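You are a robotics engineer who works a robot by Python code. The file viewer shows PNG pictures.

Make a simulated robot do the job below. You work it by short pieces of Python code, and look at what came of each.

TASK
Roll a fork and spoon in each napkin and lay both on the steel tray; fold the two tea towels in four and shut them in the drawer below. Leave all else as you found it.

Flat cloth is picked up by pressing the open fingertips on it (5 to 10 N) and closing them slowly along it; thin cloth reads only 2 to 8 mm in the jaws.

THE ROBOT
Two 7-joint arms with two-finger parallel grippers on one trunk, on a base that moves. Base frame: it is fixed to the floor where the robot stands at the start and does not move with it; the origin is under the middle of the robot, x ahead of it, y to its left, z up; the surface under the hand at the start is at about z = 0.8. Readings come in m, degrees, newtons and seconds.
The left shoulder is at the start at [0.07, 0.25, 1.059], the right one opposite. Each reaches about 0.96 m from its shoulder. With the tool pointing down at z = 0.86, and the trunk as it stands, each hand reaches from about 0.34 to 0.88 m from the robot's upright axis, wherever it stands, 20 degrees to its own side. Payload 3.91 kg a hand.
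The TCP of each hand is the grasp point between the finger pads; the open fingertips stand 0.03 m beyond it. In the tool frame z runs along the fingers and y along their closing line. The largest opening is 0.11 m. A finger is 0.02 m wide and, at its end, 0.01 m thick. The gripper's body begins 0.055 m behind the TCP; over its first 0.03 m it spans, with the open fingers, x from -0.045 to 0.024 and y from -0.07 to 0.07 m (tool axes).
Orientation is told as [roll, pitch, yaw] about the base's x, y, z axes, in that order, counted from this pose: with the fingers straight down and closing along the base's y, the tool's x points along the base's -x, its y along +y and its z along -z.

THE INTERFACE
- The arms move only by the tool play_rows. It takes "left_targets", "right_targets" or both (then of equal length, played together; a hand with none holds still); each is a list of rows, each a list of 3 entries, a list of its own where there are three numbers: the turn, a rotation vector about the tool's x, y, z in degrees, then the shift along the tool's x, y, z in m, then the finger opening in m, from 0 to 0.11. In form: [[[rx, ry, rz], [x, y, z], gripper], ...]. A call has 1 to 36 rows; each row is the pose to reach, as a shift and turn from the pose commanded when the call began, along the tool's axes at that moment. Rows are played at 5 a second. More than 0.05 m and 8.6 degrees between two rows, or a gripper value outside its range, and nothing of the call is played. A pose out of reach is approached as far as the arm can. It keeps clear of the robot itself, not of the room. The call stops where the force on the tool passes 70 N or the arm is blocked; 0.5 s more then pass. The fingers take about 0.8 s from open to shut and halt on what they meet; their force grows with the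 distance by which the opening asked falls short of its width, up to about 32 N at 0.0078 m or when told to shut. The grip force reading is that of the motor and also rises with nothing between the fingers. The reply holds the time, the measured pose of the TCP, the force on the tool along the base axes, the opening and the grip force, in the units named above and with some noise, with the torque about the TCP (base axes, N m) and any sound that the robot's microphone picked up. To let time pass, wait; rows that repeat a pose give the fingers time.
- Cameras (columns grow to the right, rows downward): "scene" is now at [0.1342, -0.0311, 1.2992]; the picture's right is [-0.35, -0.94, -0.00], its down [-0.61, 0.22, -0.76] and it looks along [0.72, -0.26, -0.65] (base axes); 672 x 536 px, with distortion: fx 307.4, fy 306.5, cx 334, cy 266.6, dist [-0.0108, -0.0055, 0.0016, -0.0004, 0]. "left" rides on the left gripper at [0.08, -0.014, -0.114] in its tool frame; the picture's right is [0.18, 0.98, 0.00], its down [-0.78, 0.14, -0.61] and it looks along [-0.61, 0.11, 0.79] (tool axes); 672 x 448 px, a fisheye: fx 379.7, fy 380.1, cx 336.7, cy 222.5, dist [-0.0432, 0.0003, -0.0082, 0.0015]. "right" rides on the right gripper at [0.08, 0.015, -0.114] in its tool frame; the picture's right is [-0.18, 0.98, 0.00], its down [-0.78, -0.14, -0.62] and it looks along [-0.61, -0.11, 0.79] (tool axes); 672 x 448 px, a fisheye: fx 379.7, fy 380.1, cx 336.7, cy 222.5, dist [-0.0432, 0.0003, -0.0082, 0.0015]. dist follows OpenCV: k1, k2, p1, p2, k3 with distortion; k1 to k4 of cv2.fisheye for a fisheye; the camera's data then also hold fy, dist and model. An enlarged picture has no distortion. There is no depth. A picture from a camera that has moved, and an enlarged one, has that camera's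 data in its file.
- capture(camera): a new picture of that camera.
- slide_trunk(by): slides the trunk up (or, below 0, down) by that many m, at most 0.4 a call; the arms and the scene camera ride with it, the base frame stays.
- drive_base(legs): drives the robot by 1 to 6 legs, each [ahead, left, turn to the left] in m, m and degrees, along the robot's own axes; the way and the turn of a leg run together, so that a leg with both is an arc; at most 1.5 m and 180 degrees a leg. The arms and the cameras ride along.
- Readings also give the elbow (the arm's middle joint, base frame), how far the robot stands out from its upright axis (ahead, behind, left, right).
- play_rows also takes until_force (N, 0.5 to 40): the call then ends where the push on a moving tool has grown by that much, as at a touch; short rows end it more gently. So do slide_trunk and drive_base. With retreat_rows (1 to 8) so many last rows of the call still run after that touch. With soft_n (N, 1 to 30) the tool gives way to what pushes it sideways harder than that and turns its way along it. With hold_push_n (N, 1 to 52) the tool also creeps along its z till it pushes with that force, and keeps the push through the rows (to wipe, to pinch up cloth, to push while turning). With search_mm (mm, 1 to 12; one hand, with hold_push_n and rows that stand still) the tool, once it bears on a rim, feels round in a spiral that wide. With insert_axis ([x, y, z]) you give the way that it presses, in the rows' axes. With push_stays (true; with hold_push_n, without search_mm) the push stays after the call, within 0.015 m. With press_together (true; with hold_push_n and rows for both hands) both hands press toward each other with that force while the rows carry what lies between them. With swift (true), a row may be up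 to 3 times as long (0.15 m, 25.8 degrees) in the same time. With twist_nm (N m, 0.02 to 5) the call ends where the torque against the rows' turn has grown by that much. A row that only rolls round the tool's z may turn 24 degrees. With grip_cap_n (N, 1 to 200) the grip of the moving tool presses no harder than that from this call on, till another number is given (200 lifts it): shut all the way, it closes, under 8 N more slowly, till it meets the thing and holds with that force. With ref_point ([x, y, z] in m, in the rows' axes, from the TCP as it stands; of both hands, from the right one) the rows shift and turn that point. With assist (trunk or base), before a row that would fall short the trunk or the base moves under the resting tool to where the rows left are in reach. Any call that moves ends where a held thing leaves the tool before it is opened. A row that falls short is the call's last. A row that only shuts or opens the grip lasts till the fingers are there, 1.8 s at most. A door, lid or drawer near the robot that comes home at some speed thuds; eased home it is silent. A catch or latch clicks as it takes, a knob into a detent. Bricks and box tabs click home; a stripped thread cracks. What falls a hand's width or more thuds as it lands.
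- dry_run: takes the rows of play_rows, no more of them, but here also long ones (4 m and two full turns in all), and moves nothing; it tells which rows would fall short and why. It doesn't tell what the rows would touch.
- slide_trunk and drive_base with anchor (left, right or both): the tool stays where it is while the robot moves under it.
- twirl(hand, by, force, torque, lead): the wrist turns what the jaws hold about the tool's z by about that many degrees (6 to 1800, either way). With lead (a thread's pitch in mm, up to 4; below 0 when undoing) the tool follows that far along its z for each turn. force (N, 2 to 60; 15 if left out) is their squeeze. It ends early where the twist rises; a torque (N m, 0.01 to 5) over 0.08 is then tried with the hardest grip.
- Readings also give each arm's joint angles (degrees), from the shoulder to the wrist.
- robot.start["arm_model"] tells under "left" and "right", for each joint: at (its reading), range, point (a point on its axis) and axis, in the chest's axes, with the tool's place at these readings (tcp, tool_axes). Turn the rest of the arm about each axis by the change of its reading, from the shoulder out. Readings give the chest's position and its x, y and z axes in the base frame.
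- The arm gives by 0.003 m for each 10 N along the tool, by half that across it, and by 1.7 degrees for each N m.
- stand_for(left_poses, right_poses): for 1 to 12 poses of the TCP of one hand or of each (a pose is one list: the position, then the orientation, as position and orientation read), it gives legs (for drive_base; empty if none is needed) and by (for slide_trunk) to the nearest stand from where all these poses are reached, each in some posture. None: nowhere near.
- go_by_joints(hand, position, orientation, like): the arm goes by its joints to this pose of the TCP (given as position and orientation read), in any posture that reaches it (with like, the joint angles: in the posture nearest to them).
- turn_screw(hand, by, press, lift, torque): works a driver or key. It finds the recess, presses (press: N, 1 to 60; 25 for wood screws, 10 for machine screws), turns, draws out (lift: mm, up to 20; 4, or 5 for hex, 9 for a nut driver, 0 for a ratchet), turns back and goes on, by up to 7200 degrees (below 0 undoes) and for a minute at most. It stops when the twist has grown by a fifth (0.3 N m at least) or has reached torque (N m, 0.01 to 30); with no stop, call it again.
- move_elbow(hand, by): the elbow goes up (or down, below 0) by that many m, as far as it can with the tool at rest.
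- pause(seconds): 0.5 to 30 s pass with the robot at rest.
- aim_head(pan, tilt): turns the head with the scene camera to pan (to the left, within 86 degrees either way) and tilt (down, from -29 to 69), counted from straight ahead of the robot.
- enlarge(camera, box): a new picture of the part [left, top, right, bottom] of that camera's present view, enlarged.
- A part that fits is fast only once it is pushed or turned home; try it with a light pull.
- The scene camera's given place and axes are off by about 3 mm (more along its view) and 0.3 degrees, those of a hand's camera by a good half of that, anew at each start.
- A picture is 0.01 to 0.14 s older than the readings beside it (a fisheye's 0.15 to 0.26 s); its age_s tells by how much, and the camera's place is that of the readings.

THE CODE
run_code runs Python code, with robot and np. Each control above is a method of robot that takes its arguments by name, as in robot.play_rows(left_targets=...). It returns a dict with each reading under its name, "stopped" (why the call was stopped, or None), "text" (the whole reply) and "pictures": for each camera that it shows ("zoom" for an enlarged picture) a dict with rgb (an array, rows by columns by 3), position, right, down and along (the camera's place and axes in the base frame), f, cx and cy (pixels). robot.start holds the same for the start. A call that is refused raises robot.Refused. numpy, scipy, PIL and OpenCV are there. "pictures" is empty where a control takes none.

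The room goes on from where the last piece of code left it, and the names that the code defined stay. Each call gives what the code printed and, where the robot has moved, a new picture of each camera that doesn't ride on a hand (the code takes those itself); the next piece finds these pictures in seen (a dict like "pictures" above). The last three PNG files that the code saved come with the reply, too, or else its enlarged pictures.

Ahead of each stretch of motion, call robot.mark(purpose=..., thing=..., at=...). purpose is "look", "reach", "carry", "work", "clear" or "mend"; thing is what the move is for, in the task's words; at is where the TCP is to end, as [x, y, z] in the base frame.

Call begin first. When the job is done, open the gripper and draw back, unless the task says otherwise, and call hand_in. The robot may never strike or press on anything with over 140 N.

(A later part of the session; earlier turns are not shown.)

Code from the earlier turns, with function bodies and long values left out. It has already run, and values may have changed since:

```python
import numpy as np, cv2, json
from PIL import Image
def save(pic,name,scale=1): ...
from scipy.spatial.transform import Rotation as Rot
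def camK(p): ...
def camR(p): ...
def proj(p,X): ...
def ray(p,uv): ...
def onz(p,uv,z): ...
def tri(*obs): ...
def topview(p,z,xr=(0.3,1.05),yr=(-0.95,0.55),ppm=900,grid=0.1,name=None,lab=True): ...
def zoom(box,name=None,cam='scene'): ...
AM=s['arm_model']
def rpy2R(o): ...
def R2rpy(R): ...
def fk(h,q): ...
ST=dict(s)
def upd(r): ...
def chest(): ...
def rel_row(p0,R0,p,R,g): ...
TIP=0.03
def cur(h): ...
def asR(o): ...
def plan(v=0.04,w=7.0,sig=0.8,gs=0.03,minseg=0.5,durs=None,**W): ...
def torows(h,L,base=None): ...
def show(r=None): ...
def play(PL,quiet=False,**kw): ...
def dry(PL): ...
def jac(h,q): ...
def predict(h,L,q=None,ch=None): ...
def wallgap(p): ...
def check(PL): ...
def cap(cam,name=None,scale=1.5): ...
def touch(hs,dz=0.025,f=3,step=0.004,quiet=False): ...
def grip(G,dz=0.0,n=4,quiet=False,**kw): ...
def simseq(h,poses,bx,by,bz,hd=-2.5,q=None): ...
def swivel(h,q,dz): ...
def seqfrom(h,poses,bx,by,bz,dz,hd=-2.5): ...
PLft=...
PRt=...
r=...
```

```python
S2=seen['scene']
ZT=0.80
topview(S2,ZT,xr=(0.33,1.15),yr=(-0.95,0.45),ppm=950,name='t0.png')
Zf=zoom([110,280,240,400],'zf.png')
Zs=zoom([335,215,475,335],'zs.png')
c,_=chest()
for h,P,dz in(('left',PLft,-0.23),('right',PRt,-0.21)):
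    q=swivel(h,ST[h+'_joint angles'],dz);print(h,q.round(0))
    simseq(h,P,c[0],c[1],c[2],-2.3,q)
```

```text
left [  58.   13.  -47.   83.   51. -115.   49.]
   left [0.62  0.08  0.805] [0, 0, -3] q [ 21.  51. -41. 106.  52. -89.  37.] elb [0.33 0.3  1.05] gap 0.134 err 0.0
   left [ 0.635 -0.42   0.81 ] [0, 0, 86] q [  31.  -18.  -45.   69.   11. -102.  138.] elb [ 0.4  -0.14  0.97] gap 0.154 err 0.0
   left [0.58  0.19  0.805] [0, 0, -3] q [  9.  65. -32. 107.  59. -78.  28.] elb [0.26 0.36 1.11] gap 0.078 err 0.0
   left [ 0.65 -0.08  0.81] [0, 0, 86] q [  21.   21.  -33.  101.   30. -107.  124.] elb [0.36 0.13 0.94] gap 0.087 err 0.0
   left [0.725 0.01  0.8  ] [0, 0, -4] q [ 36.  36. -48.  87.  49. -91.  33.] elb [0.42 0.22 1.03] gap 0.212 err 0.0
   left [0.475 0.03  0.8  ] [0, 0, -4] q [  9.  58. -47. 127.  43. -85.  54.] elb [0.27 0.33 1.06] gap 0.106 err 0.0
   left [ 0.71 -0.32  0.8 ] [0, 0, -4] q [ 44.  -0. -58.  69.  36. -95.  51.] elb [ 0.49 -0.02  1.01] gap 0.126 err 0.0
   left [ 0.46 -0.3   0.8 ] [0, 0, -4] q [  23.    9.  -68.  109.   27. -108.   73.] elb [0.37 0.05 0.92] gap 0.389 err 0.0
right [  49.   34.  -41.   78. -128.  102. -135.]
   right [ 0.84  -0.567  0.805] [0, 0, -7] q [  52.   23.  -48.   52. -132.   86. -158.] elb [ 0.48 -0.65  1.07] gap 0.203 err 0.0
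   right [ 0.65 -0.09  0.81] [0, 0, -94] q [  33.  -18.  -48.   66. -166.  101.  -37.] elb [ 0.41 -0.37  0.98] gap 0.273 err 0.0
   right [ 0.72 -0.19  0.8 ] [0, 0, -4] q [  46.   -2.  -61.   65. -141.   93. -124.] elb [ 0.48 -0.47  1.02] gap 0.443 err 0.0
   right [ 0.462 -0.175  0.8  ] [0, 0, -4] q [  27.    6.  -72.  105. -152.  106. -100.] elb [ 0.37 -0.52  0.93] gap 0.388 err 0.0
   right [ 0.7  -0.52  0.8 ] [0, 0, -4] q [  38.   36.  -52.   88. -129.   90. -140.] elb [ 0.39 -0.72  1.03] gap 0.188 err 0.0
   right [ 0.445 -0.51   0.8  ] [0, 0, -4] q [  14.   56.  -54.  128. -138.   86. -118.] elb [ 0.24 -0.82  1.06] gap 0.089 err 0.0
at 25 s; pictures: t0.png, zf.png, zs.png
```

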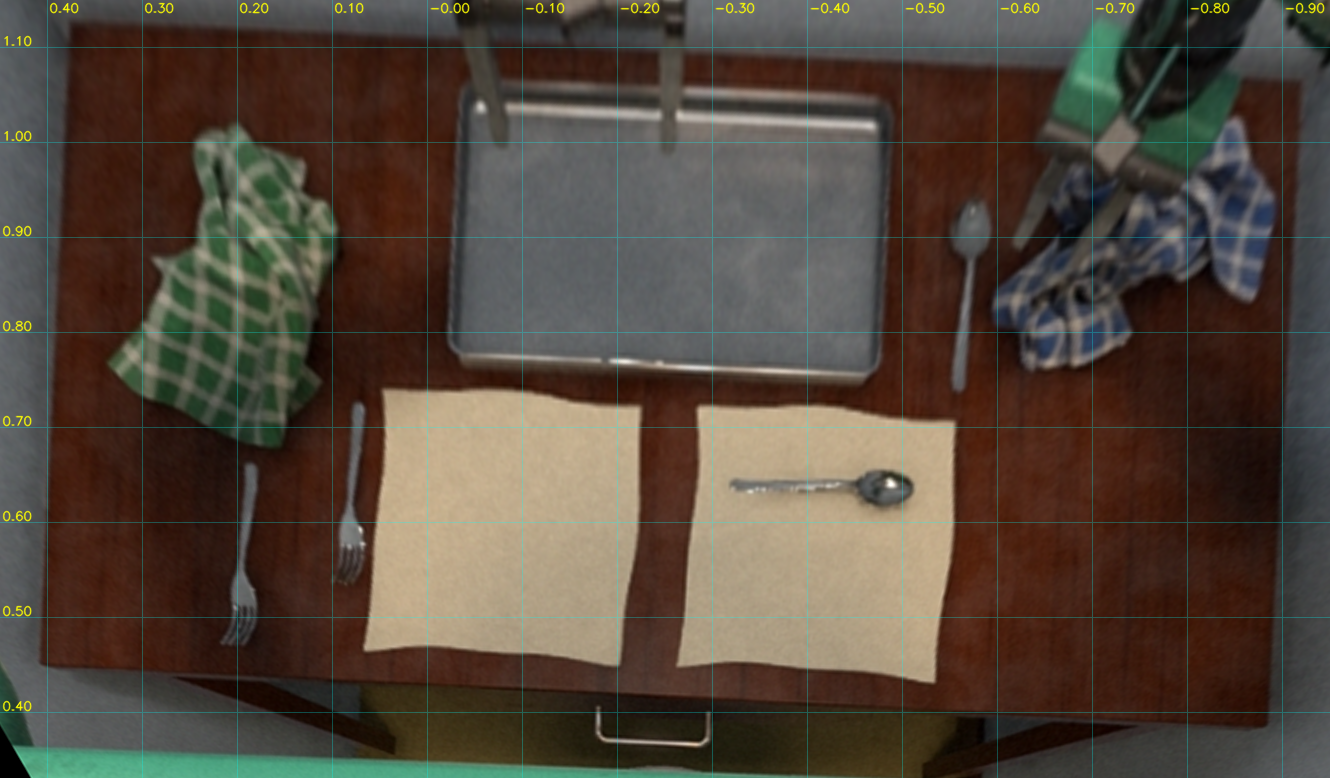

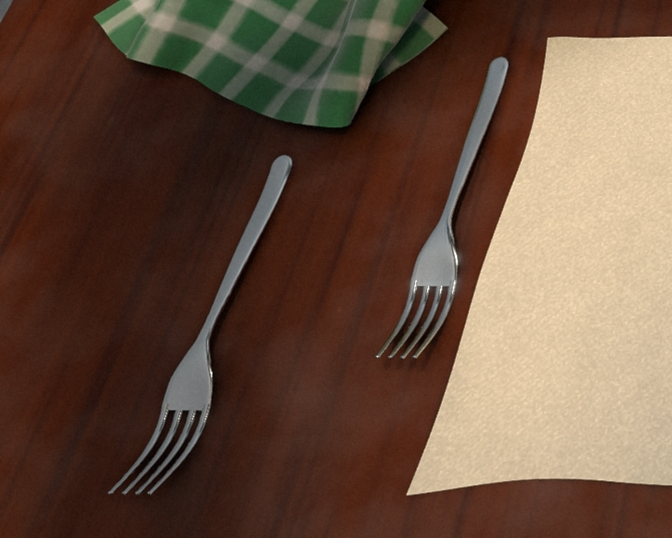

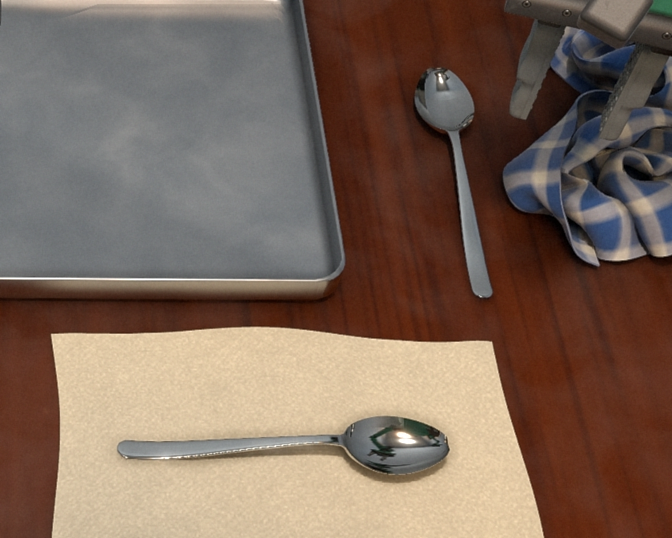

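```python
F1=[onz(Zf,(499,60),0.803),onz(Zf,(446,218),0.815),onz(Zf,(398,357),0.818)]
F2=[onz(Zf,(283,158),0.803),onz(Zf,(206,335),0.815),onz(Zf,(130,493),0.818)]
SP2=[onz(Zs,(483,295),0.803),onz(Zs,(454,133),0.816),onz(Zs,(437,70),0.815)]
SP1=[onz(Zs,(120,450),0.804),onz(Zs,(340,440),0.817),onz(Zs,(449,446),0.816)]
for n,a in(('F1',F1),('F2',F2),('SP2',SP2),('SP1',SP1)):
    d=a[2]-a[0];print(n,np.round(a,4).tolist(),'len',np.hypot(*d[:2]).round(3),'neck',np.hypot(*(a[1]-a[0])[:2]).round(3),'dir',np.degrees(np.arctan2(d[1],d[0])).round(1))
PL=plan(left=[([0.675,0.0,0.89],[0,0,-3],0.05),([0.66,0.035,0.85],[0,0,-3],0.03)],right=[([0.835,-0.567,0.87],[0,0,-6],0.036),([0.84,-0.566,0.84],[0,0,-4],0.034)])
check(PL)
robot.mark(purpose='reach',thing='fork and spoon',at=[0.635,0.078,0.836])
r=play(PL)
c,_=chest()
for h,P,dz in(('left',PLft,-0.26),('right',PRt,-0.2)):
    q=swivel(h,ST[h+'_joint angles'],dz);print(h,q.round(0))
    simseq(h,P,c[0],c[1],c[2],-2.3,q)
```

```text
F1 [[0.7202, 0.0708, 0.803], [0.6083, 0.0736, 0.815], [0.5281, 0.0792, 0.818]] len 0.192 neck 0.112 dir 177.5
F2 [[0.657, 0.1831, 0.803], [0.5454, 0.1848, 0.815], [0.4647, 0.1932, 0.818]] len 0.193 neck 0.112 dir 177.0
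SP2 [[0.7365, -0.5582, 0.803], [0.861, -0.5659, 0.816], [0.9213, -0.5683, 0.815]] len 0.185 neck 0.125 dir -3.1
SP1 [[0.6358, -0.3204, 0.804], [0.63, -0.4453, 0.817], [0.6242, -0.507, 0.816]] len 0.187 neck 0.125 dir -93.5
left 11 rows; end q [  81.   53. -112.  104.   76.  -64.   55.] elbow [0.468 0.304 1.238] min wall gap (centre) 0.128 err 0.0001
right 11 rows; end q [  81.   29. -112.   56.  -82.   64. -152.] elbow [ 0.529 -0.686  1.222] min wall gap (centre) 0.164 err 0.0
every row is in reach
stopped: None | t 28.1
left tip [0.6599 0.036  0.8514] rpy [-0.2, -0.2, -3.0] F [0.4, 0.0, 0.3] open 0.0301 gf 0.1 
    q [80.5, 53.3, -110.9, 104.7, 75.8, -63.7, 55.0] elbow [0.4619, 0.307, 1.2388]
right tip [ 0.8406 -0.5651  0.8406] rpy [-0.2, 0.1, -4.2] F [-0.4, -0.1, -0.1] open 0.0339 gf 0.1 
    q [80.8, 29.7, -111.5, 57.1, -82.6, 63.9, -150.7] elbow [0.526, -0.688, 1.2239]
base [0.123, -0.2397, -2.3] chest [0.1274, -0.24, 1.2881] out [0.79, 0.29, 0.64, 0.51]
{"left joints allow a turn about the tool's z of": [230.0, -120.0], "right joints allow a turn about the tool's z of": [330.0, -20.0]}
left [  21.   34.  -25.  105.   41. -106.   30.]
   left [0.62  0.08  0.805] [0, 0, -3] q [ 11.  39. -23. 106.  41. -99.  27.] elb [0.29 0.25 0.98] gap 0.187 err 0.0
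   left [ 0.635 -0.42   0.81 ] [0, 0, 86] q [  24.  -25.  -32.   68.   -7. -102.  127.] elb [ 0.36 -0.18  0.97] gap 0.21 err 0.0
   left [0.58  0.19  0.805] [0, 0, -3] q [ -1.  50. -11. 106.  49. -91.  19.] elb [0.23 0.31 1.03] gap 0.13 err 0.0
   left [ 0.65 -0.08  0.81] [0, 0, 86] q [  14.    6.  -17.  101.   11. -112.  107.] elb [0.32 0.04 0.91] gap 0.142 err 0.0
   left [0.725 0.01  0.8  ] [0, 0, -4] q [ 28.  28. -32.  87.  37. -98.  25.] elb [0.4  0.18 0.98] gap 0.257 err 0.0
   left [0.475 0.03  0.8  ] [0, 0, -4] q [ -6.  44. -26. 127.  36. -97.  40.] elb [0.2  0.28 0.99] gap 0.163 err 0.0
   left [ 0.71 -0.32  0.8 ] [0, 0, -4] q [ 37.  -6. -46.  68.  23. -99.  43.] elb [ 0.45 -0.05  0.98] gap 0.183 err 0.0
   left [ 0.46 -0.3   0.8 ] [0, 0, -4] q [  12.    4.  -57.  109.   14. -112.   60.] elb [0.3  0.01 0.9 ] gap 0.426 err 0.0
right [  45.   14.  -19.   57. -157.   98. -170.]
   right [ 0.84  -0.567  0.805] [0, 0, -7] q [  45.   13.  -19.   51. -158.   93. -169.] elb [ 0.47 -0.58  1.02] gap 0.324 err 0.0
   right [ 0.65 -0.09  0.81] [0, 0, -94] q [  21.  -33.  -23.   66. -199.  100.  -57.] elb [ 0.33 -0.27  0.99] gap 0.344 err 0.0
   right [ 0.72 -0.19  0.8 ] [0, 0, -4] q [  34.  -13.  -34.   65. -171.  100. -141.] elb [ 0.42 -0.4   0.98] gap 0.515 err 0.0
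   right [ 0.462 -0.175  0.8  ] [0, 0, -4] q [   4.   -6.  -50.  105. -181.  113. -128.] elb [ 0.23 -0.43  0.9 ] gap 0.472 err 0.0
   right [ 0.7  -0.52  0.8 ] [0, 0, -4] q [  23.   18.  -20.   88. -156.  104. -160.] elb [ 0.35 -0.61  0.95] gap 0.296 err 0.0
   right [ 0.445 -0.51   0.8  ] [0, 0, -4] q [ -13.   26.  -15.  128. -158.  106. -150.] elb [ 0.12 -0.66  0.93] gap 0.238 err 0.0
at 28 s; pictures: scene
```

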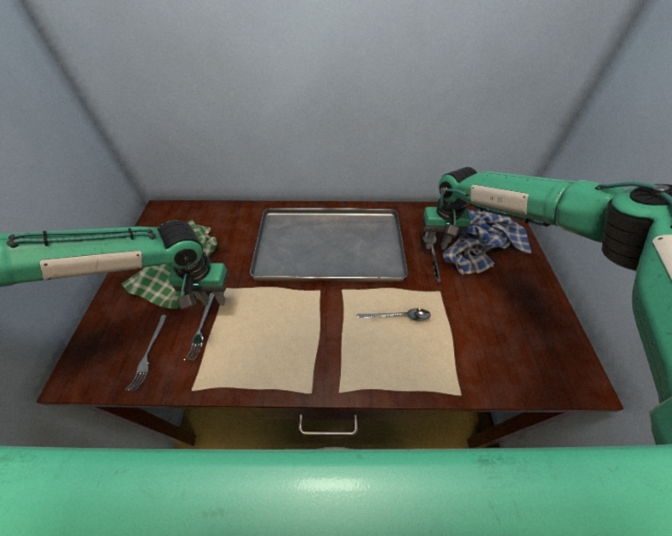

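```python
r=upd(robot.move_elbow(hand='left',by=-0.24));show(r)
r=upd(robot.move_elbow(hand='right',by=-0.15));show(r)
L1=cap('left','l1.png');R1=cap('right','r1.png')
a=topview(L1,0.813,xr=(0.54,0.74),yr=(-0.02,0.16),ppm=3000,grid=0.02)
b=topview(R1,0.813,xr=(0.73,0.93),yr=(-0.66,-0.48),ppm=3000,grid=0.02)
Image.fromarray(np.hstack([a,b])).save('tn.png')
```

```text
stopped: None | t 30.5
left tip [0.6598 0.0353 0.8516] rpy [-0.1, -0.3, -3.0] F [0.2, 0.1, 0.3] open 0.0301 gf 0.0 
    q [24.6, 39.5, -32.8, 104.8, 46.6, -101.9, 34.6] elbow [0.3571, 0.247, 1.0081]
right tip [ 0.8406 -0.5653  0.8404] rpy [-0.2, 0.2, -4.2] F [0.1, 0.3, -0.1] open 0.0339 gf 0.0 
    q [80.8, 29.6, -111.4, 57.1, -82.5, 63.9, -150.7] elbow [0.526, -0.688, 1.2239]
base [0.123, -0.2397, -2.3] chest [0.1271, -0.2402, 1.2876] out [0.79, 0.29, 0.58, 0.51]
stopped: None | t 32.5
left tip [0.6597 0.0353 0.8516] rpy [-0.1, -0.3, -3.1] F [0.1, 0.0, 0.1] open 0.0301 gf 0.0 
    q [24.6, 39.5, -33.0, 104.8, 46.5, -101.8, 34.6] elbow [0.3572, 0.247, 1.0091]
right tip [ 0.8396 -0.5654  0.8407] rpy [0.0, 0.0, -4.2] F [-0.3, -0.1, -0.2] open 0.0339 gf 0.1 
    q [52.1, 24.5, -45.4, 57.4, -132.2, 90.5, -159.2] elbow [0.4761, -0.657, 1.073]
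base [0.123, -0.2397, -2.3] chest [0.1269, -0.2399, 1.2884] out [0.78, 0.29, 0.58, 0.49]
Traceback (most recent call last):
  File "code19", line 7, in <module>
    Image.fromarray(np.hstack([a,b])).save('tn.png')
                    ~~~~~~~~~^^^^^^^
ValueError: all the input array dimensions except for the concatenation axis must match exactly, but along dimension 0, the array at index 0 has size 599 and the array at index 1 has size 600
at 32 s; pictures: scene, l1.png, r1.png
```

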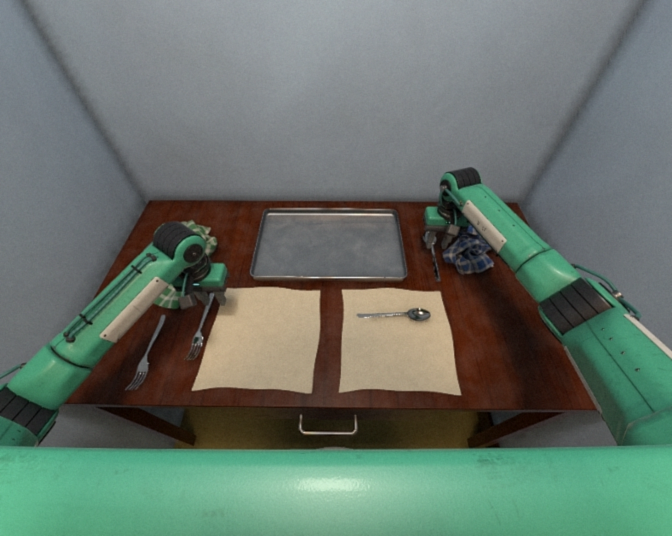

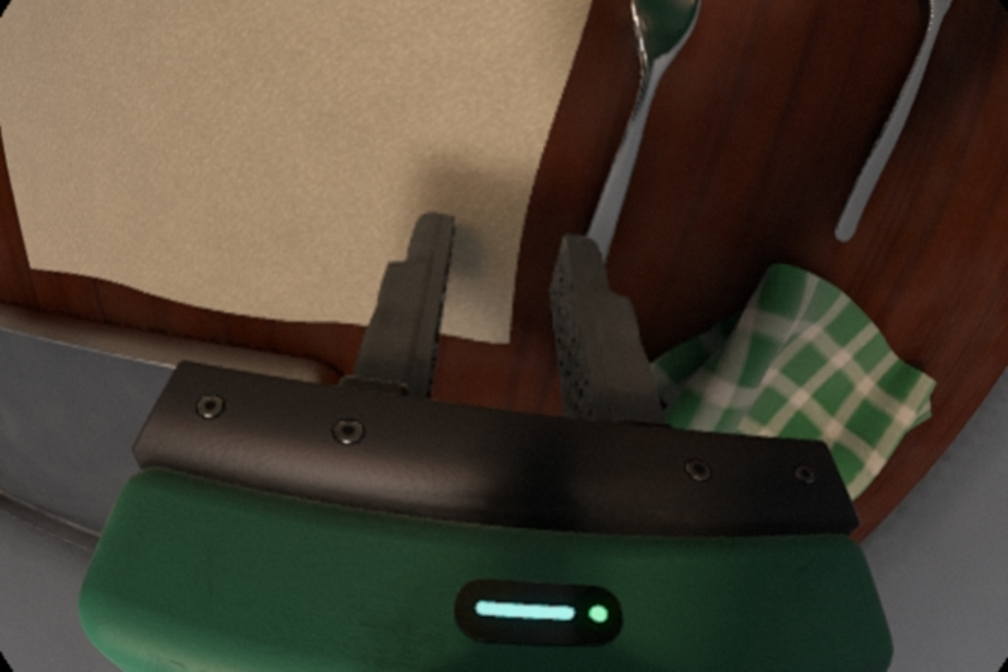

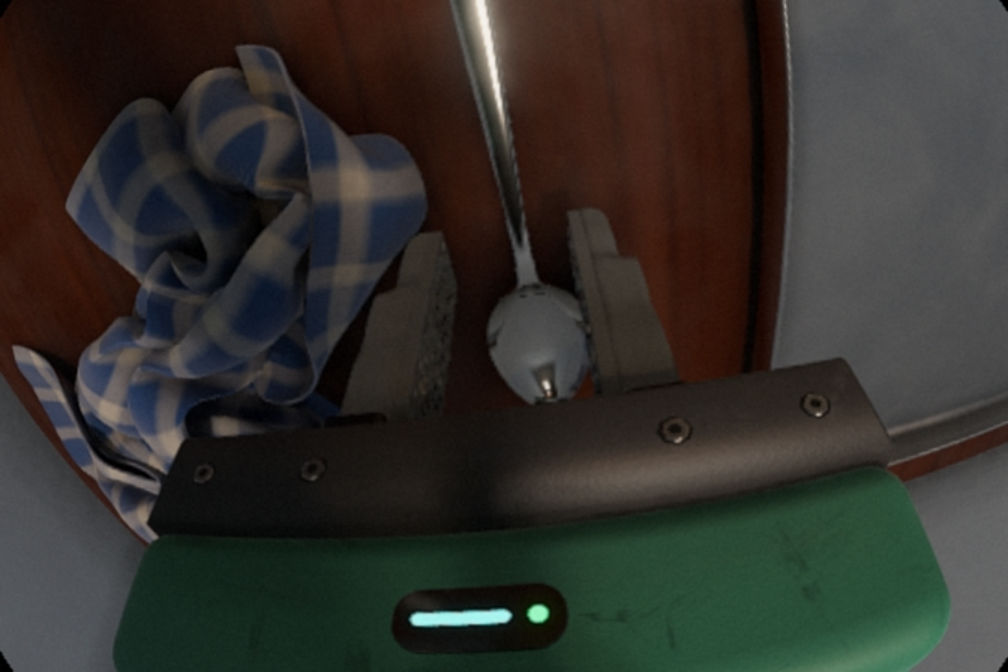

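```python
def side(ims,name):
    H=max(i.shape[0] for i in ims)
    Image.fromarray(np.hstack([np.pad(i,((0,H-i.shape[0]),(0,6),(0,0))) for i in ims])).save(name)
side([a,b],'tn.png')
print('spoon neck',onz(R1,(528/1.5,284/1.5),0.817),tri((R1,(528/1.5,284/1.5)),(Zs,(454,133))))
print('fork neck',onz(L1,[(652/1.5,75/1.5),(600/1.5,235/1.5)],0.814),tri((L1,(652/1.5,75/1.5)),(Zf,(446,218))))
print('fork2 end',tri((L1,(844/1.5,238/1.5)),(Zf,(283,157))),'napkin corner',tri((L1,(510/1.5,344/1.5)),(Zf,(548,37))))
```

```text
spoon neck [ 0.86836124 -0.56434823  0.817     ] (array([ 0.8679, -0.5664,  0.8124]), array([0.0034, 0.0034]))
fork neck [[0.60912838 0.07639282 0.814     ]
 [0.6710319  0.07112809 0.814     ]] (array([0.61  , 0.0764, 0.811 ]), array([0.0009, 0.0009]))
fork2 end (array([0.6569, 0.1825, 0.8043]), array([0., 0.])) napkin corner (array([0.7426, 0.0478, 0.7932]), array([0.0001, 0.0001]))
at 32 s; pictures: tn.png
```

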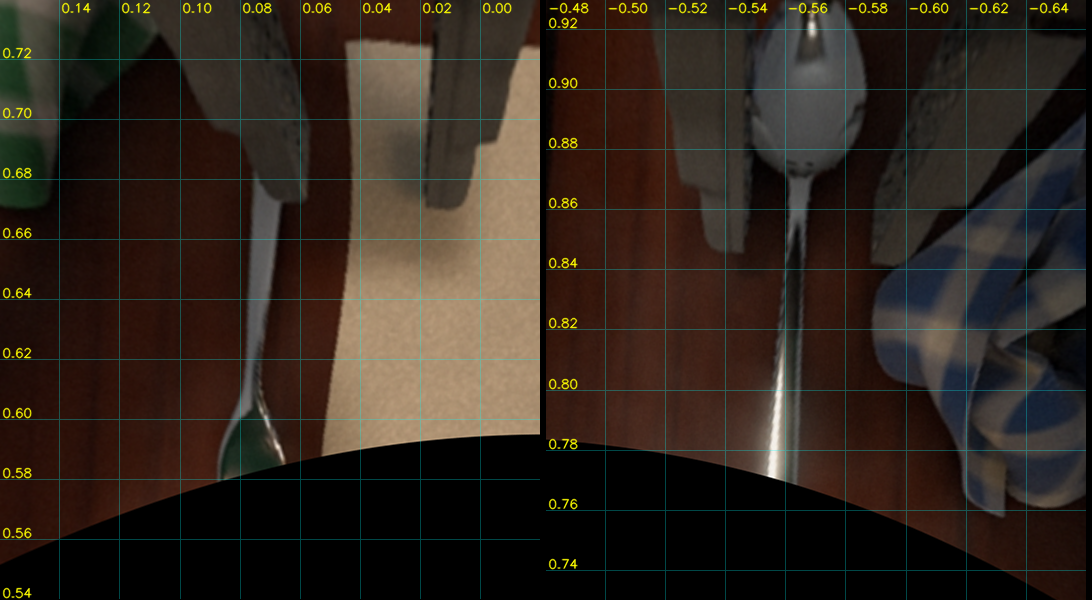

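```python
robot.mark(purpose='reach',thing='fork and spoon',at=[0.629,0.075,0.835])
PL=plan(left=[([0.631,0.074,0.835],[0,0,-4],0.026),([0.629,0.0748,0.8045],[0,0,-4],0.026)],right=[([0.841,-0.563,0.83],[0,0,-3.5],0.026),([0.841,-0.563,0.8055],[0,0,-3.5],0.026)],v=[0.025,0.015],sig=0.6)
r=play(PL)
L1=cap('left','l1.png',1);R1=cap('right','r1.png',1)
if not r['stopped'] and ST['left_ft_force'][2]<3 and ST['right_ft_force'][2]<3:
    r=grip({'left':0.0,'right':0.0},grip_cap_n=20)
```

```text
stopped: None | t 34.1
left tip [0.6286 0.0751 0.8044] rpy [-0.1, 0.3, -3.9] F [-0.1, -0.1, 0.6] open 0.0269 gf 0.0 
    q [17.0, 44.2, -31.5, 104.5, 46.5, -94.3, 30.9] elbow [0.3139, 0.2739, 1.0132]
right tip [ 0.8415 -0.5634  0.8059] rpy [-0.1, 0.1, -3.7] F [-0.1, 0.1, -0.1] open 0.0259 gf 0.0 
    q [51.6, 22.8, -47.1, 52.3, -132.4, 86.1, -161.1] elbow [0.479, -0.6449, 1.067]
base [0.123, -0.2397, -2.3] chest [0.1265, -0.2398, 1.2882] out [0.78, 0.29, 0.61, 0.47]
{"left joints allow a turn about the tool's z of": [220.0, -200.0], "right joints allow a turn about the tool's z of": [340.0, -10.0]}
stopped: None | t 35.8
left tip [0.6282 0.0749 0.8045] rpy [-0.2, 0.5, -4.0] F [0.0, -0.1, 0.5] open 0.0067 gf 24.5 
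    q [17.0, 44.2, -31.5, 104.4, 46.7, -94.4, 30.8] elbow [0.3139, 0.2739, 1.0132]
right tip [ 0.8411 -0.563   0.8055] rpy [-0.2, -0.1, -3.4] F [-0.1, -0.2, 0.2] open 0.0058 gf 19.5 
    q [51.5, 22.9, -47.3, 52.6, -132.5, 85.9, -161.1] elbow [0.4781, -0.646, 1.0671]
base [0.123, -0.2397, -2.3] chest [0.1264, -0.2398, 1.2882] out [0.78, 0.29, 0.61, 0.48]
{'left_mean force': [0.01, -0.02, 0.57], 'right_mean force': [-0.06, -0.01, -0.06], "left joints allow a turn about the tool's z of": [220.0, -200.0], "right joints allow a turn about the tool's z of": [340.0, -10.0]}
at 36 s; pictures: scene, l1.png, r1.png
```

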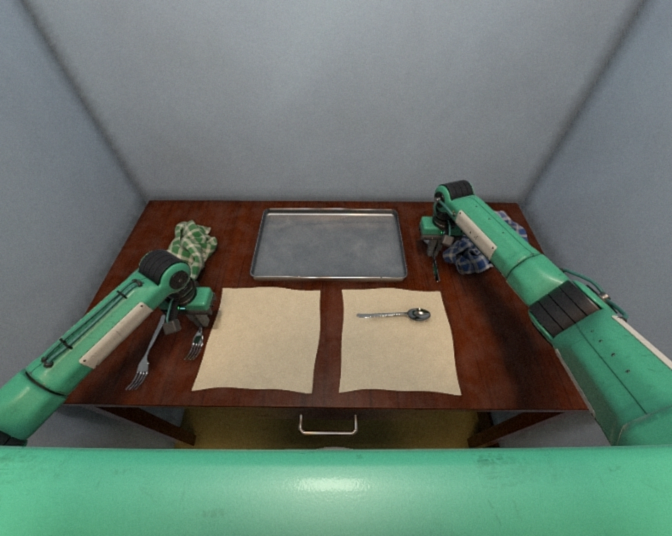

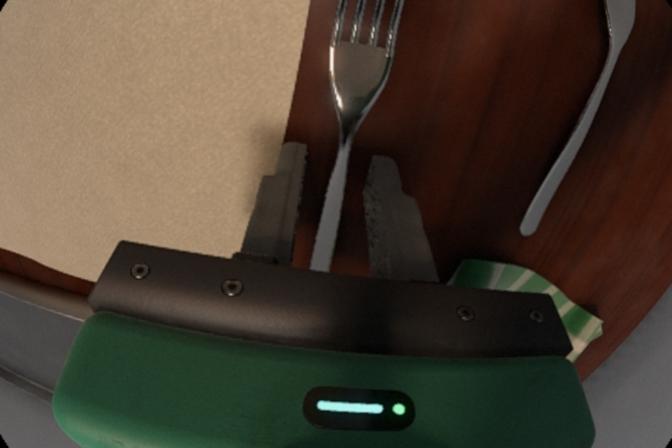

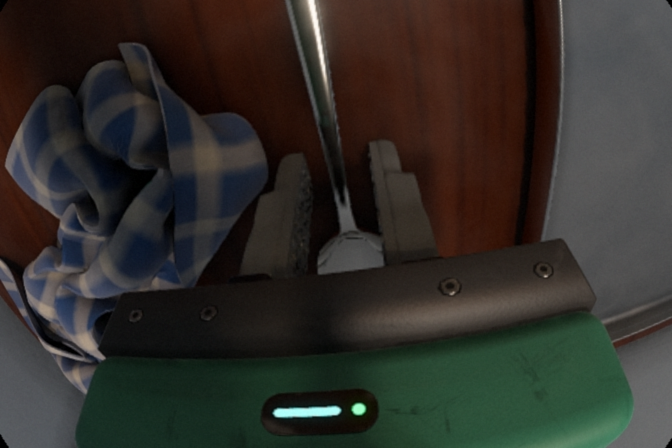

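```python
robot.mark(purpose='carry',thing='fork',at=[0.6315,-0.412,0.85])
PL=plan(left=[([0.629,0.07,0.865],[0,0,0],0),([0.63,-0.385,0.88],[0,0,84],0),([0.6315,-0.412,0.845],[0,0,86.5],0)],
        right=[([0.841,-0.565,0.87],None,0),([0.841,-0.57,0.90],None,0),(None,None,0)],v=0.04)
check(PL)
r=play(PL)
L1=cap('left','l1.png')
Zs=zoom([335,270,475,370],'zs.png')
topview(L1,0.816,xr=(0.55,0.71),yr=(-0.54,-0.32),ppm=3500,grid=0.02,name='tn.png');
```

```text
left 18 rows; end q [  29.  -20.  -40.   73.    5. -108.  134.] elbow [ 0.39  -0.147  0.971] min wall gap (centre) 0.163 err 0.0001
right 18 rows; end q [  55.   27.  -45.   61. -130.   96. -159.] elbow [ 0.485 -0.669  1.094] min wall gap (centre) 0.247 err 0.0001
every row is in reach
stopped: None | t 40.5
left tip [ 0.6321 -0.4113  0.8431] rpy [-0.3, -0.4, 86.4] F [0.2, -0.1, 0.0] open 0.0067 gf 24.1 
    q [43.8, -7.9, -63.8, 74.8, 35.4, -101.2, 154.1] elbow [0.4769, -0.076, 1.0099]
right tip [ 0.8415 -0.5705  0.9001] rpy [-0.1, -0.1, -3.4] F [0.0, 0.0, -0.7] open 0.0058 gf 19.6 
    q [55.0, 26.6, -44.6, 62.6, -130.5, 96.8, -158.1] elbow [0.482, -0.6708, 1.092]
base [0.123, -0.2397, -2.3] chest [0.1275, -0.2422, 1.2881] out [0.78, 0.29, 0.32, 0.5]
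{"left joints allow a turn about the tool's z of": [340.0, -20.0], "right joints allow a turn about the tool's z of": [340.0, -10.0]}
at 41 s; pictures: scene, l1.png, zs.png, tn.png
```

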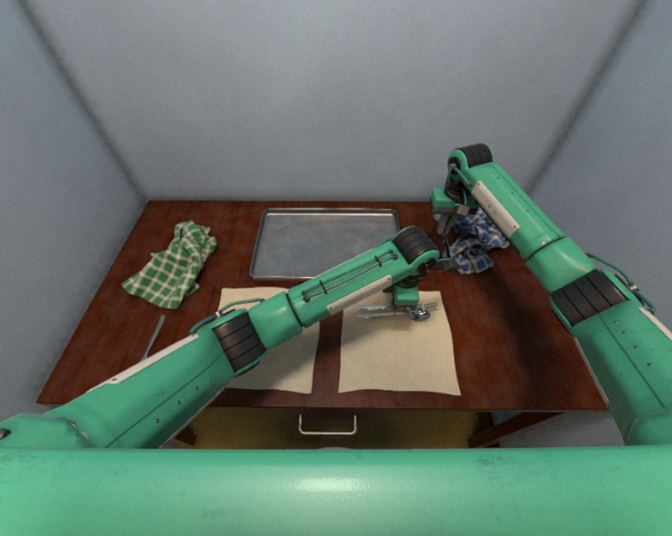

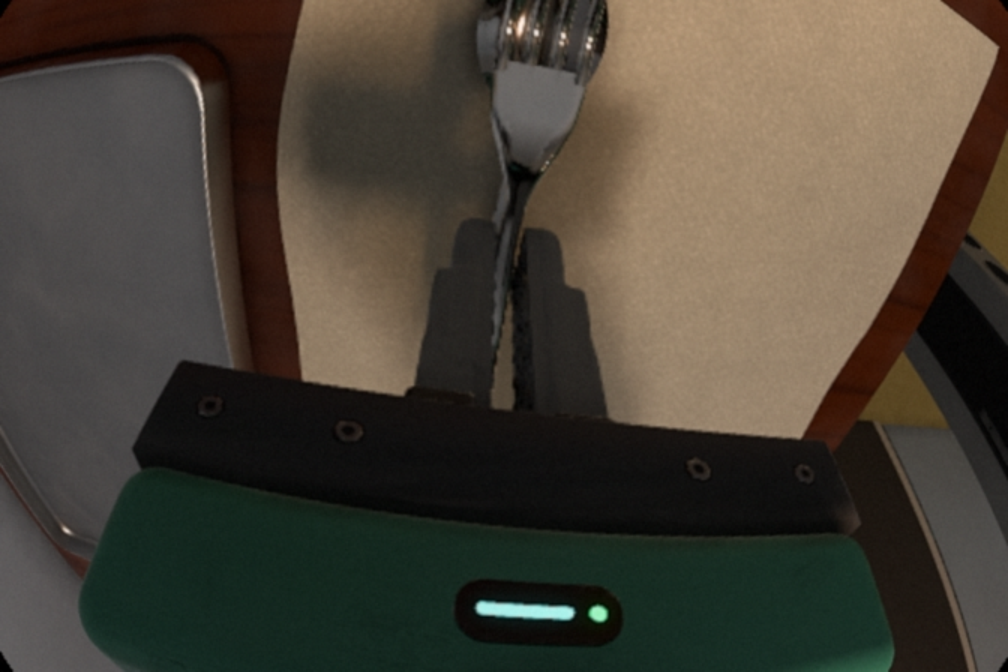

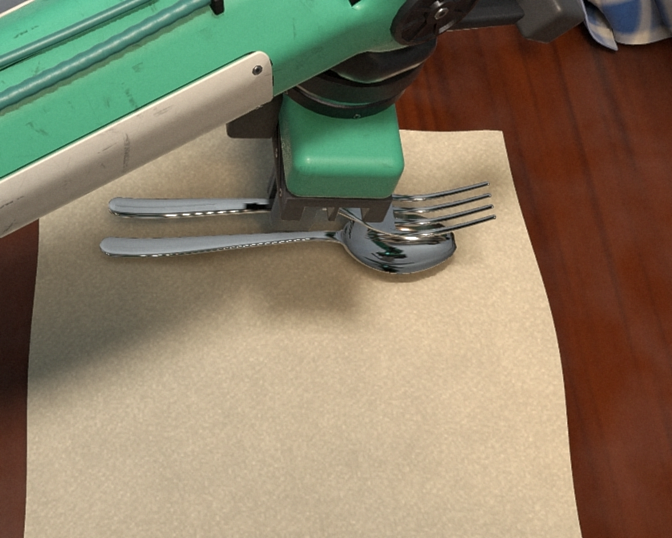

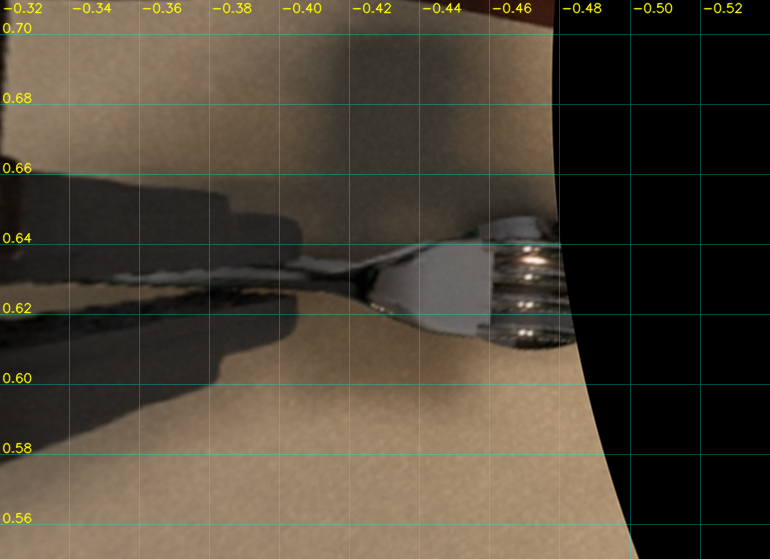

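```python
robot.mark(purpose='carry',thing='fork',at=[0.6325,-0.410,0.843])
t,R=cur('left')
L=[(np.array([0.6325,-0.410,z]),rpy2R([0,0,86.5]),0) for z in np.r_[0.838,0.833,0.828,0.823,0.820,0.817,0.815,0.813,0.811]]
r=play({'left':L},until_force=2)
L1=cap('left','l1.png')
Zs=zoom([335,270,475,370],'zs.png')
```

```text
stopped: stopped in row 9 (left hand): the force on the tool changed by as much as was asked; the commanded pose now lies on the row's line, as far along as the tool got | t 43.2
left tip [ 0.6322 -0.4098  0.8117] rpy [-0.2, 0.0, 86.4] F [-0.1, -0.2, 0.1] open 0.0067 gf 25.0 
    q [42.5, -7.4, -65.2, 72.1, 35.0, -97.0, 153.2] elbow [0.471, -0.0728, 1.0039]
right tip [ 0.8416 -0.5705  0.9001] rpy [-0.1, -0.1, -3.4] F [0.0, 0.1, -0.9] open 0.0058 gf 19.4 
    q [55.0, 26.6, -44.6, 62.6, -130.5, 96.8, -158.1] elbow [0.482, -0.6708, 1.092]
base [0.123, -0.2397, -2.3] chest [0.1275, -0.2424, 1.2882] out [0.78, 0.29, 0.32, 0.5]
{"left joints allow a turn about the tool's z of": [340.0, -20.0], 'stopped in row 9 (left hand)': "the force on the tool changed by as much as was asked; the commanded pose now lies on the row's line, as far along as the tool got"}
at 43 s; pictures: scene, l1.png, zs.png
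```

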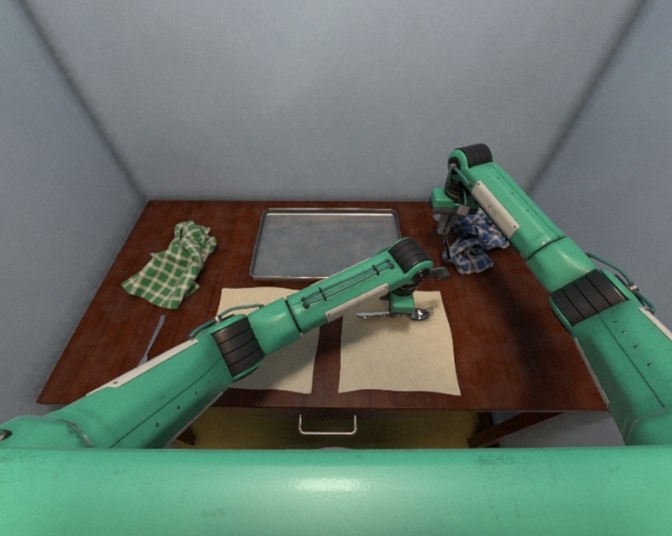

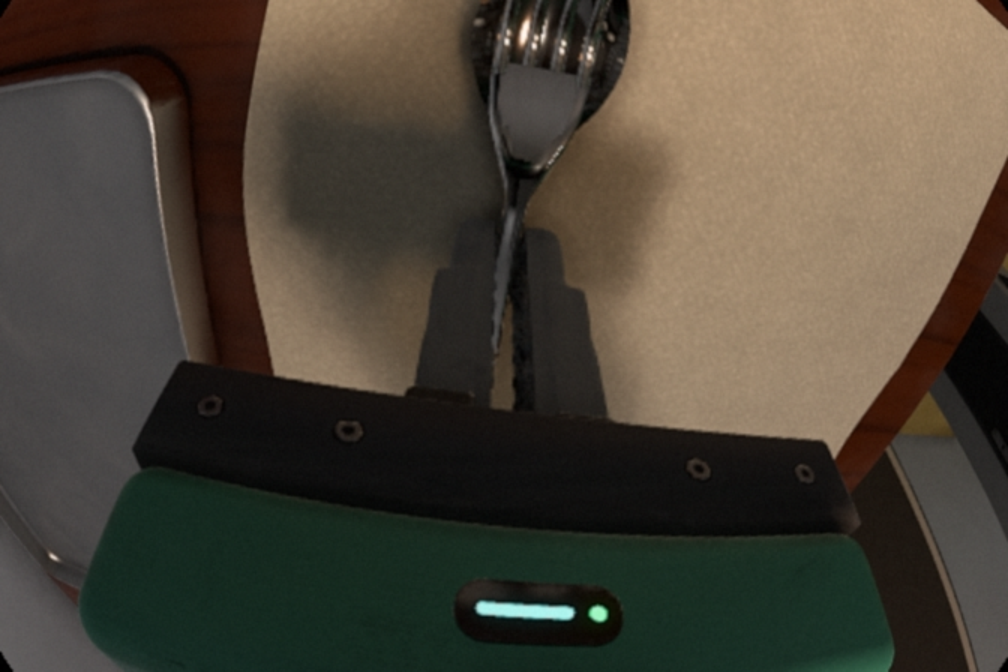

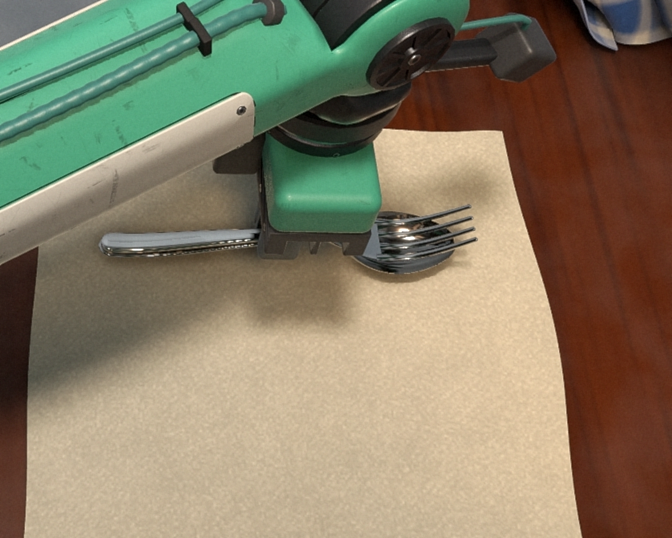

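```python
robot.mark(purpose='clear',thing='fork',at=[0.632,-0.41,0.89])
PL=plan(left=[(None,None,0.022),([0.632,-0.408,0.86],None,0.028)],durs=[3,0],v=0.03,sig=0.6)
r=play(PL,quiet=True)
PL=plan(left=[([0.62,-0.30,0.89],[0,0,70],0.03),([0.58,0.10,0.88],[0,0,2],0.03),([0.57,0.14,0.86],[0,0,-1],0.03)],
        right=[([0.82,-0.55,0.90],[0,0,-10],0),([0.66,-0.22,0.89],[0,0,-80],0),([0.655,-0.18,0.87],[0,0,-88],0)],v=0.04)
check(PL)
PL2=plan(left=[([0.62,-0.30,0.89],[0,0,70],0.03),([0.58,0.10,0.88],[0,0,2],0.03),([0.565,0.184,0.805],[0,0,-1],0.03)])
check(PL2)
Zs=zoom([335,270,475,370],'zs.png')
```

```text
left 17 rows; end q [ 34.  72. -60. 116.  65. -76.  44.] elbow [0.304 0.378 1.179] min wall gap (centre) 0.061 err 0.0001
right 17 rows; end q [  33.   -8.  -44.   84. -161.  112.  -45.] elbow [ 0.414 -0.432  0.966] min wall gap (centre) 0.244 err 0.0001
every row is in reach
left 19 rows; end q [ 30.  73. -62. 109.  64. -67.  38.] elbow [0.291 0.381 1.178] min wall gap (centre) 0.058 err 0.0001
every row is in reach
at 45 s; pictures: scene, zs.png
```

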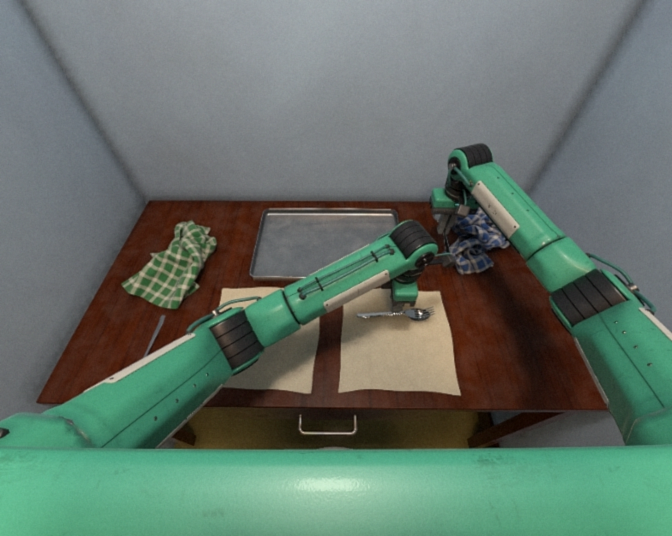

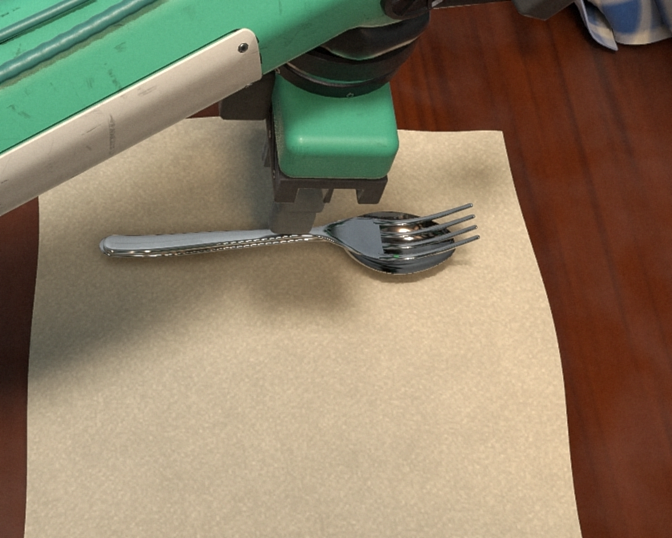

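```python
robot.mark(purpose='reach',thing='fork',at=[0.565,0.184,0.835])
PL=plan(left=[([0.63,-0.30,0.865],[0,0,68],0.03),([0.625,0.01,0.85],[0,0,4],0.03)],
        right=[([0.82,-0.55,0.90],[0,0,-10],0),([0.71,-0.33,0.885],[0,0,-62],0)],v=0.04)
check(PL)
r=play(PL)
c,_=chest()
for dz in(-0.06,-0.1,-0.14):
    q=swivel('left',ST['left_joint angles'],dz);print(dz,q.round(0))
    simseq('left',[([0.565,0.184,0.805],[0,0,-1]),([0.58,0.15,0.86],[0,0,10]),([0.647,-0.08,0.85],[0,0,86])],c[0],c[1],c[2],-2.3,q)
```

```text
left 15 rows; end q [ 43.  52. -65. 110.  60. -86.  59.] elbow [0.4   0.302 1.104] min wall gap (centre) 0.132 err 0.0001
right 15 rows; end q [  38.    9.  -41.   88. -147.  111.  -77.] elbow [ 0.44  -0.554  0.986] min wall gap (centre) 0.244 err 0.0001
every row is in reach
stopped: None | t 49.0
left tip [0.6225 0.0102 0.8521] rpy [0.1, 0.1, 4.4] F [0.0, 0.1, 0.4] open 0.0307 gf 0.0 
    q [43.5, 52.2, -65.4, 111.0, 59.9, -86.7, 60.2] elbow [0.398, 0.304, 1.106]
right tip [ 0.7097 -0.3297  0.8852] rpy [-0.2, -0.2, -61.7] F [-0.1, 0.0, -0.6] open 0.0058 gf 19.9 
    q [49.1, 18.2, -58.7, 89.0, -130.1, 102.0, -65.0] elbow [0.4759, -0.6131, 1.0441]
base [0.123, -0.2397, -2.3] chest [0.1268, -0.2395, 1.2881] out [0.65, 0.29, 0.64, 0.44]
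{"left joints allow a turn about the tool's z of": [240.0, -140.0], "right joints allow a turn about the tool's z of": [250.0, -110.0]}
-0.06 [ 30.  46. -47. 111.  53. -96.  54.]
   left [0.565 0.184 0.805] [0, 0, -1] q [ 14.  69. -43. 109.  61. -73.  35.] elb [0.27 0.38 1.14] gap 0.064 err 0.0
   left [0.58 0.15 0.86] [0, 0, 10] q [ 19.  67. -40. 114.  63. -83.  50.] elb [0.29 0.37 1.14] gap 0.064 err 0.0
   left [ 0.647 -0.08   0.85 ] [0, 0, 86] q [  28.   28.  -41.  105.   40. -107.  134.] elb [0.39 0.18 0.98] gap 0.077 err 0.0
-0.1 [  23.   41.  -37.  111.   47. -102.   49.]
   left [0.565 0.184 0.805] [0, 0, -1] q [  3.  63. -26. 109.  57. -80.  30.] elb [0.25 0.36 1.1 ] gap 0.082 err 0.0
   left [0.58 0.15 0.86] [0, 0, 10] q [  9.  60. -25. 114.  58. -91.  45.] elb [0.27 0.35 1.09] gap 0.083 err 0.0
   left [ 0.647 -0.08   0.85 ] [0, 0, 86] q [  22.   20.  -30.  105.   30. -113.  124.] elb [0.37 0.13 0.94] gap 0.101 err 0.0
-0.14 [  17.   33.  -26.  111.   39. -109.   41.]
   left [0.565 0.184 0.805] [0, 0, -1] q [ -4.  51. -11. 109.  49. -91.  23.] elb [0.22 0.32 1.03] gap 0.124 err 0.0
   left [0.58 0.15 0.86] [0, 0, 10] q [   3.   48.  -10.  114.   49. -101.   37.] elb [0.25 0.3  1.02] gap 0.125 err 0.0
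   left [ 0.647 -0.08   0.85 ] [0, 0, 86] q [  17.    9.  -19.  105.   16. -118.  111.] elb [0.34 0.06 0.92] gap 0.151 err 0.0
at 49 s; pictures: scene
```

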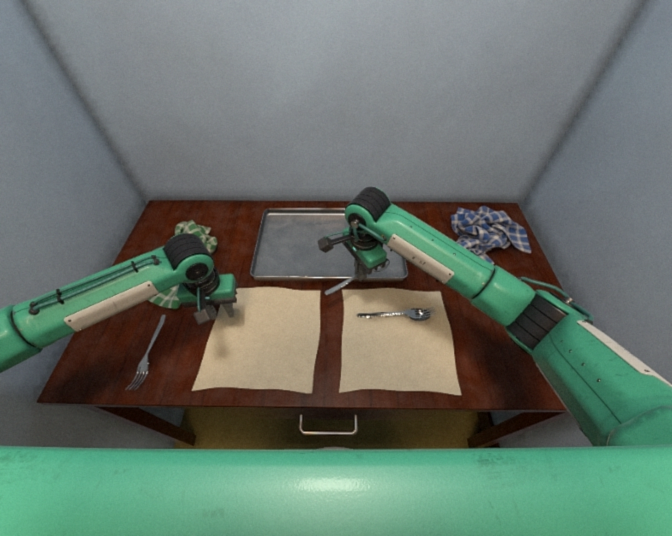

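```python
r=upd(robot.move_elbow(hand='left',by=-0.15));show(r)
PL=plan(left=[([0.585,0.12,0.838],[0,0,0],0.03),([0.568,0.165,0.835],[0,0,-1],0.03)],
        right=[([0.655,-0.14,0.86],[0,0,-90],0),([0.647,-0.09,0.83],[0,0,-94],0)],v=0.04)
check(PL)
r=play(PL)
L1=cap('left');R1=cap('right')
a=topview(L1,0.813,xr=(0.48,0.68),yr=(0.1,0.28),ppm=3000,grid=0.02)
b=topview(R1,0.80,xr=(0.52,0.78),yr=(-0.24,0.04),ppm=2300,grid=0.02)
side([a,b],'tn.png')
```

```text
stopped: None | t 50.7
left tip [0.6226 0.0097 0.852 ] rpy [0.1, 0.2, 4.4] F [0.3, 0.2, 0.3] open 0.0307 gf 0.1 
    q [15.4, 29.0, -21.8, 110.9, 34.8, -111.7, 37.4] elbow [0.3199, 0.1903, 0.953]
right tip [ 0.7099 -0.3301  0.8845] rpy [-0.2, -0.2, -61.7] F [0.0, 0.3, -0.6] open 0.0058 gf 19.8 
    q [49.0, 18.2, -58.8, 88.9, -130.1, 101.9, -65.1] elbow [0.4751, -0.6131, 1.0439]
base [0.123, -0.2397, -2.3] chest [0.1265, -0.2397, 1.2883] out [0.65, 0.29, 0.52, 0.44]
left 10 rows; end q [  -2.   46.   -6.  113.   46. -100.   21.] elbow [0.224 0.292 1.005] min wall gap (centre) 0.15 err 0.0001
right 10 rows; end q [  44.  -11.  -63.   69. -146.   98.  -25.] elbow [ 0.461 -0.408  1.013] min wall gap (centre) 0.309 err 0.0001
every row is in reach
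stopped: None | t 53.2
left tip [0.5684 0.165  0.8348] rpy [0.2, 0.0, -1.1] F [0.0, 0.5, 0.4] open 0.0307 gf 0.0 
    q [1.2, 56.5, -16.7, 113.1, 53.2, -90.9, 29.4] elbow [0.238, 0.3359, 1.0639]
right tip [ 0.6485 -0.0886  0.8309] rpy [0.0, 0.2, -94.3] F [-0.1, 0.5, -1.0] open 0.0058 gf 20.0 
    q [49.7, -8.4, -72.2, 69.3, -135.6, 94.0, -18.6] elbow [0.4889, -0.4268, 1.0389]
base [0.123, -0.2397, -2.3] chest [0.1258, -0.2378, 1.2883] out [0.58, 0.29, 0.67, 0.32]
{"left joints allow a turn about the tool's z of": [210.0, -170.0], "right joints allow a turn about the tool's z of": [90.0, -160.0]}
at 53 s; pictures: scene, tn.png
```

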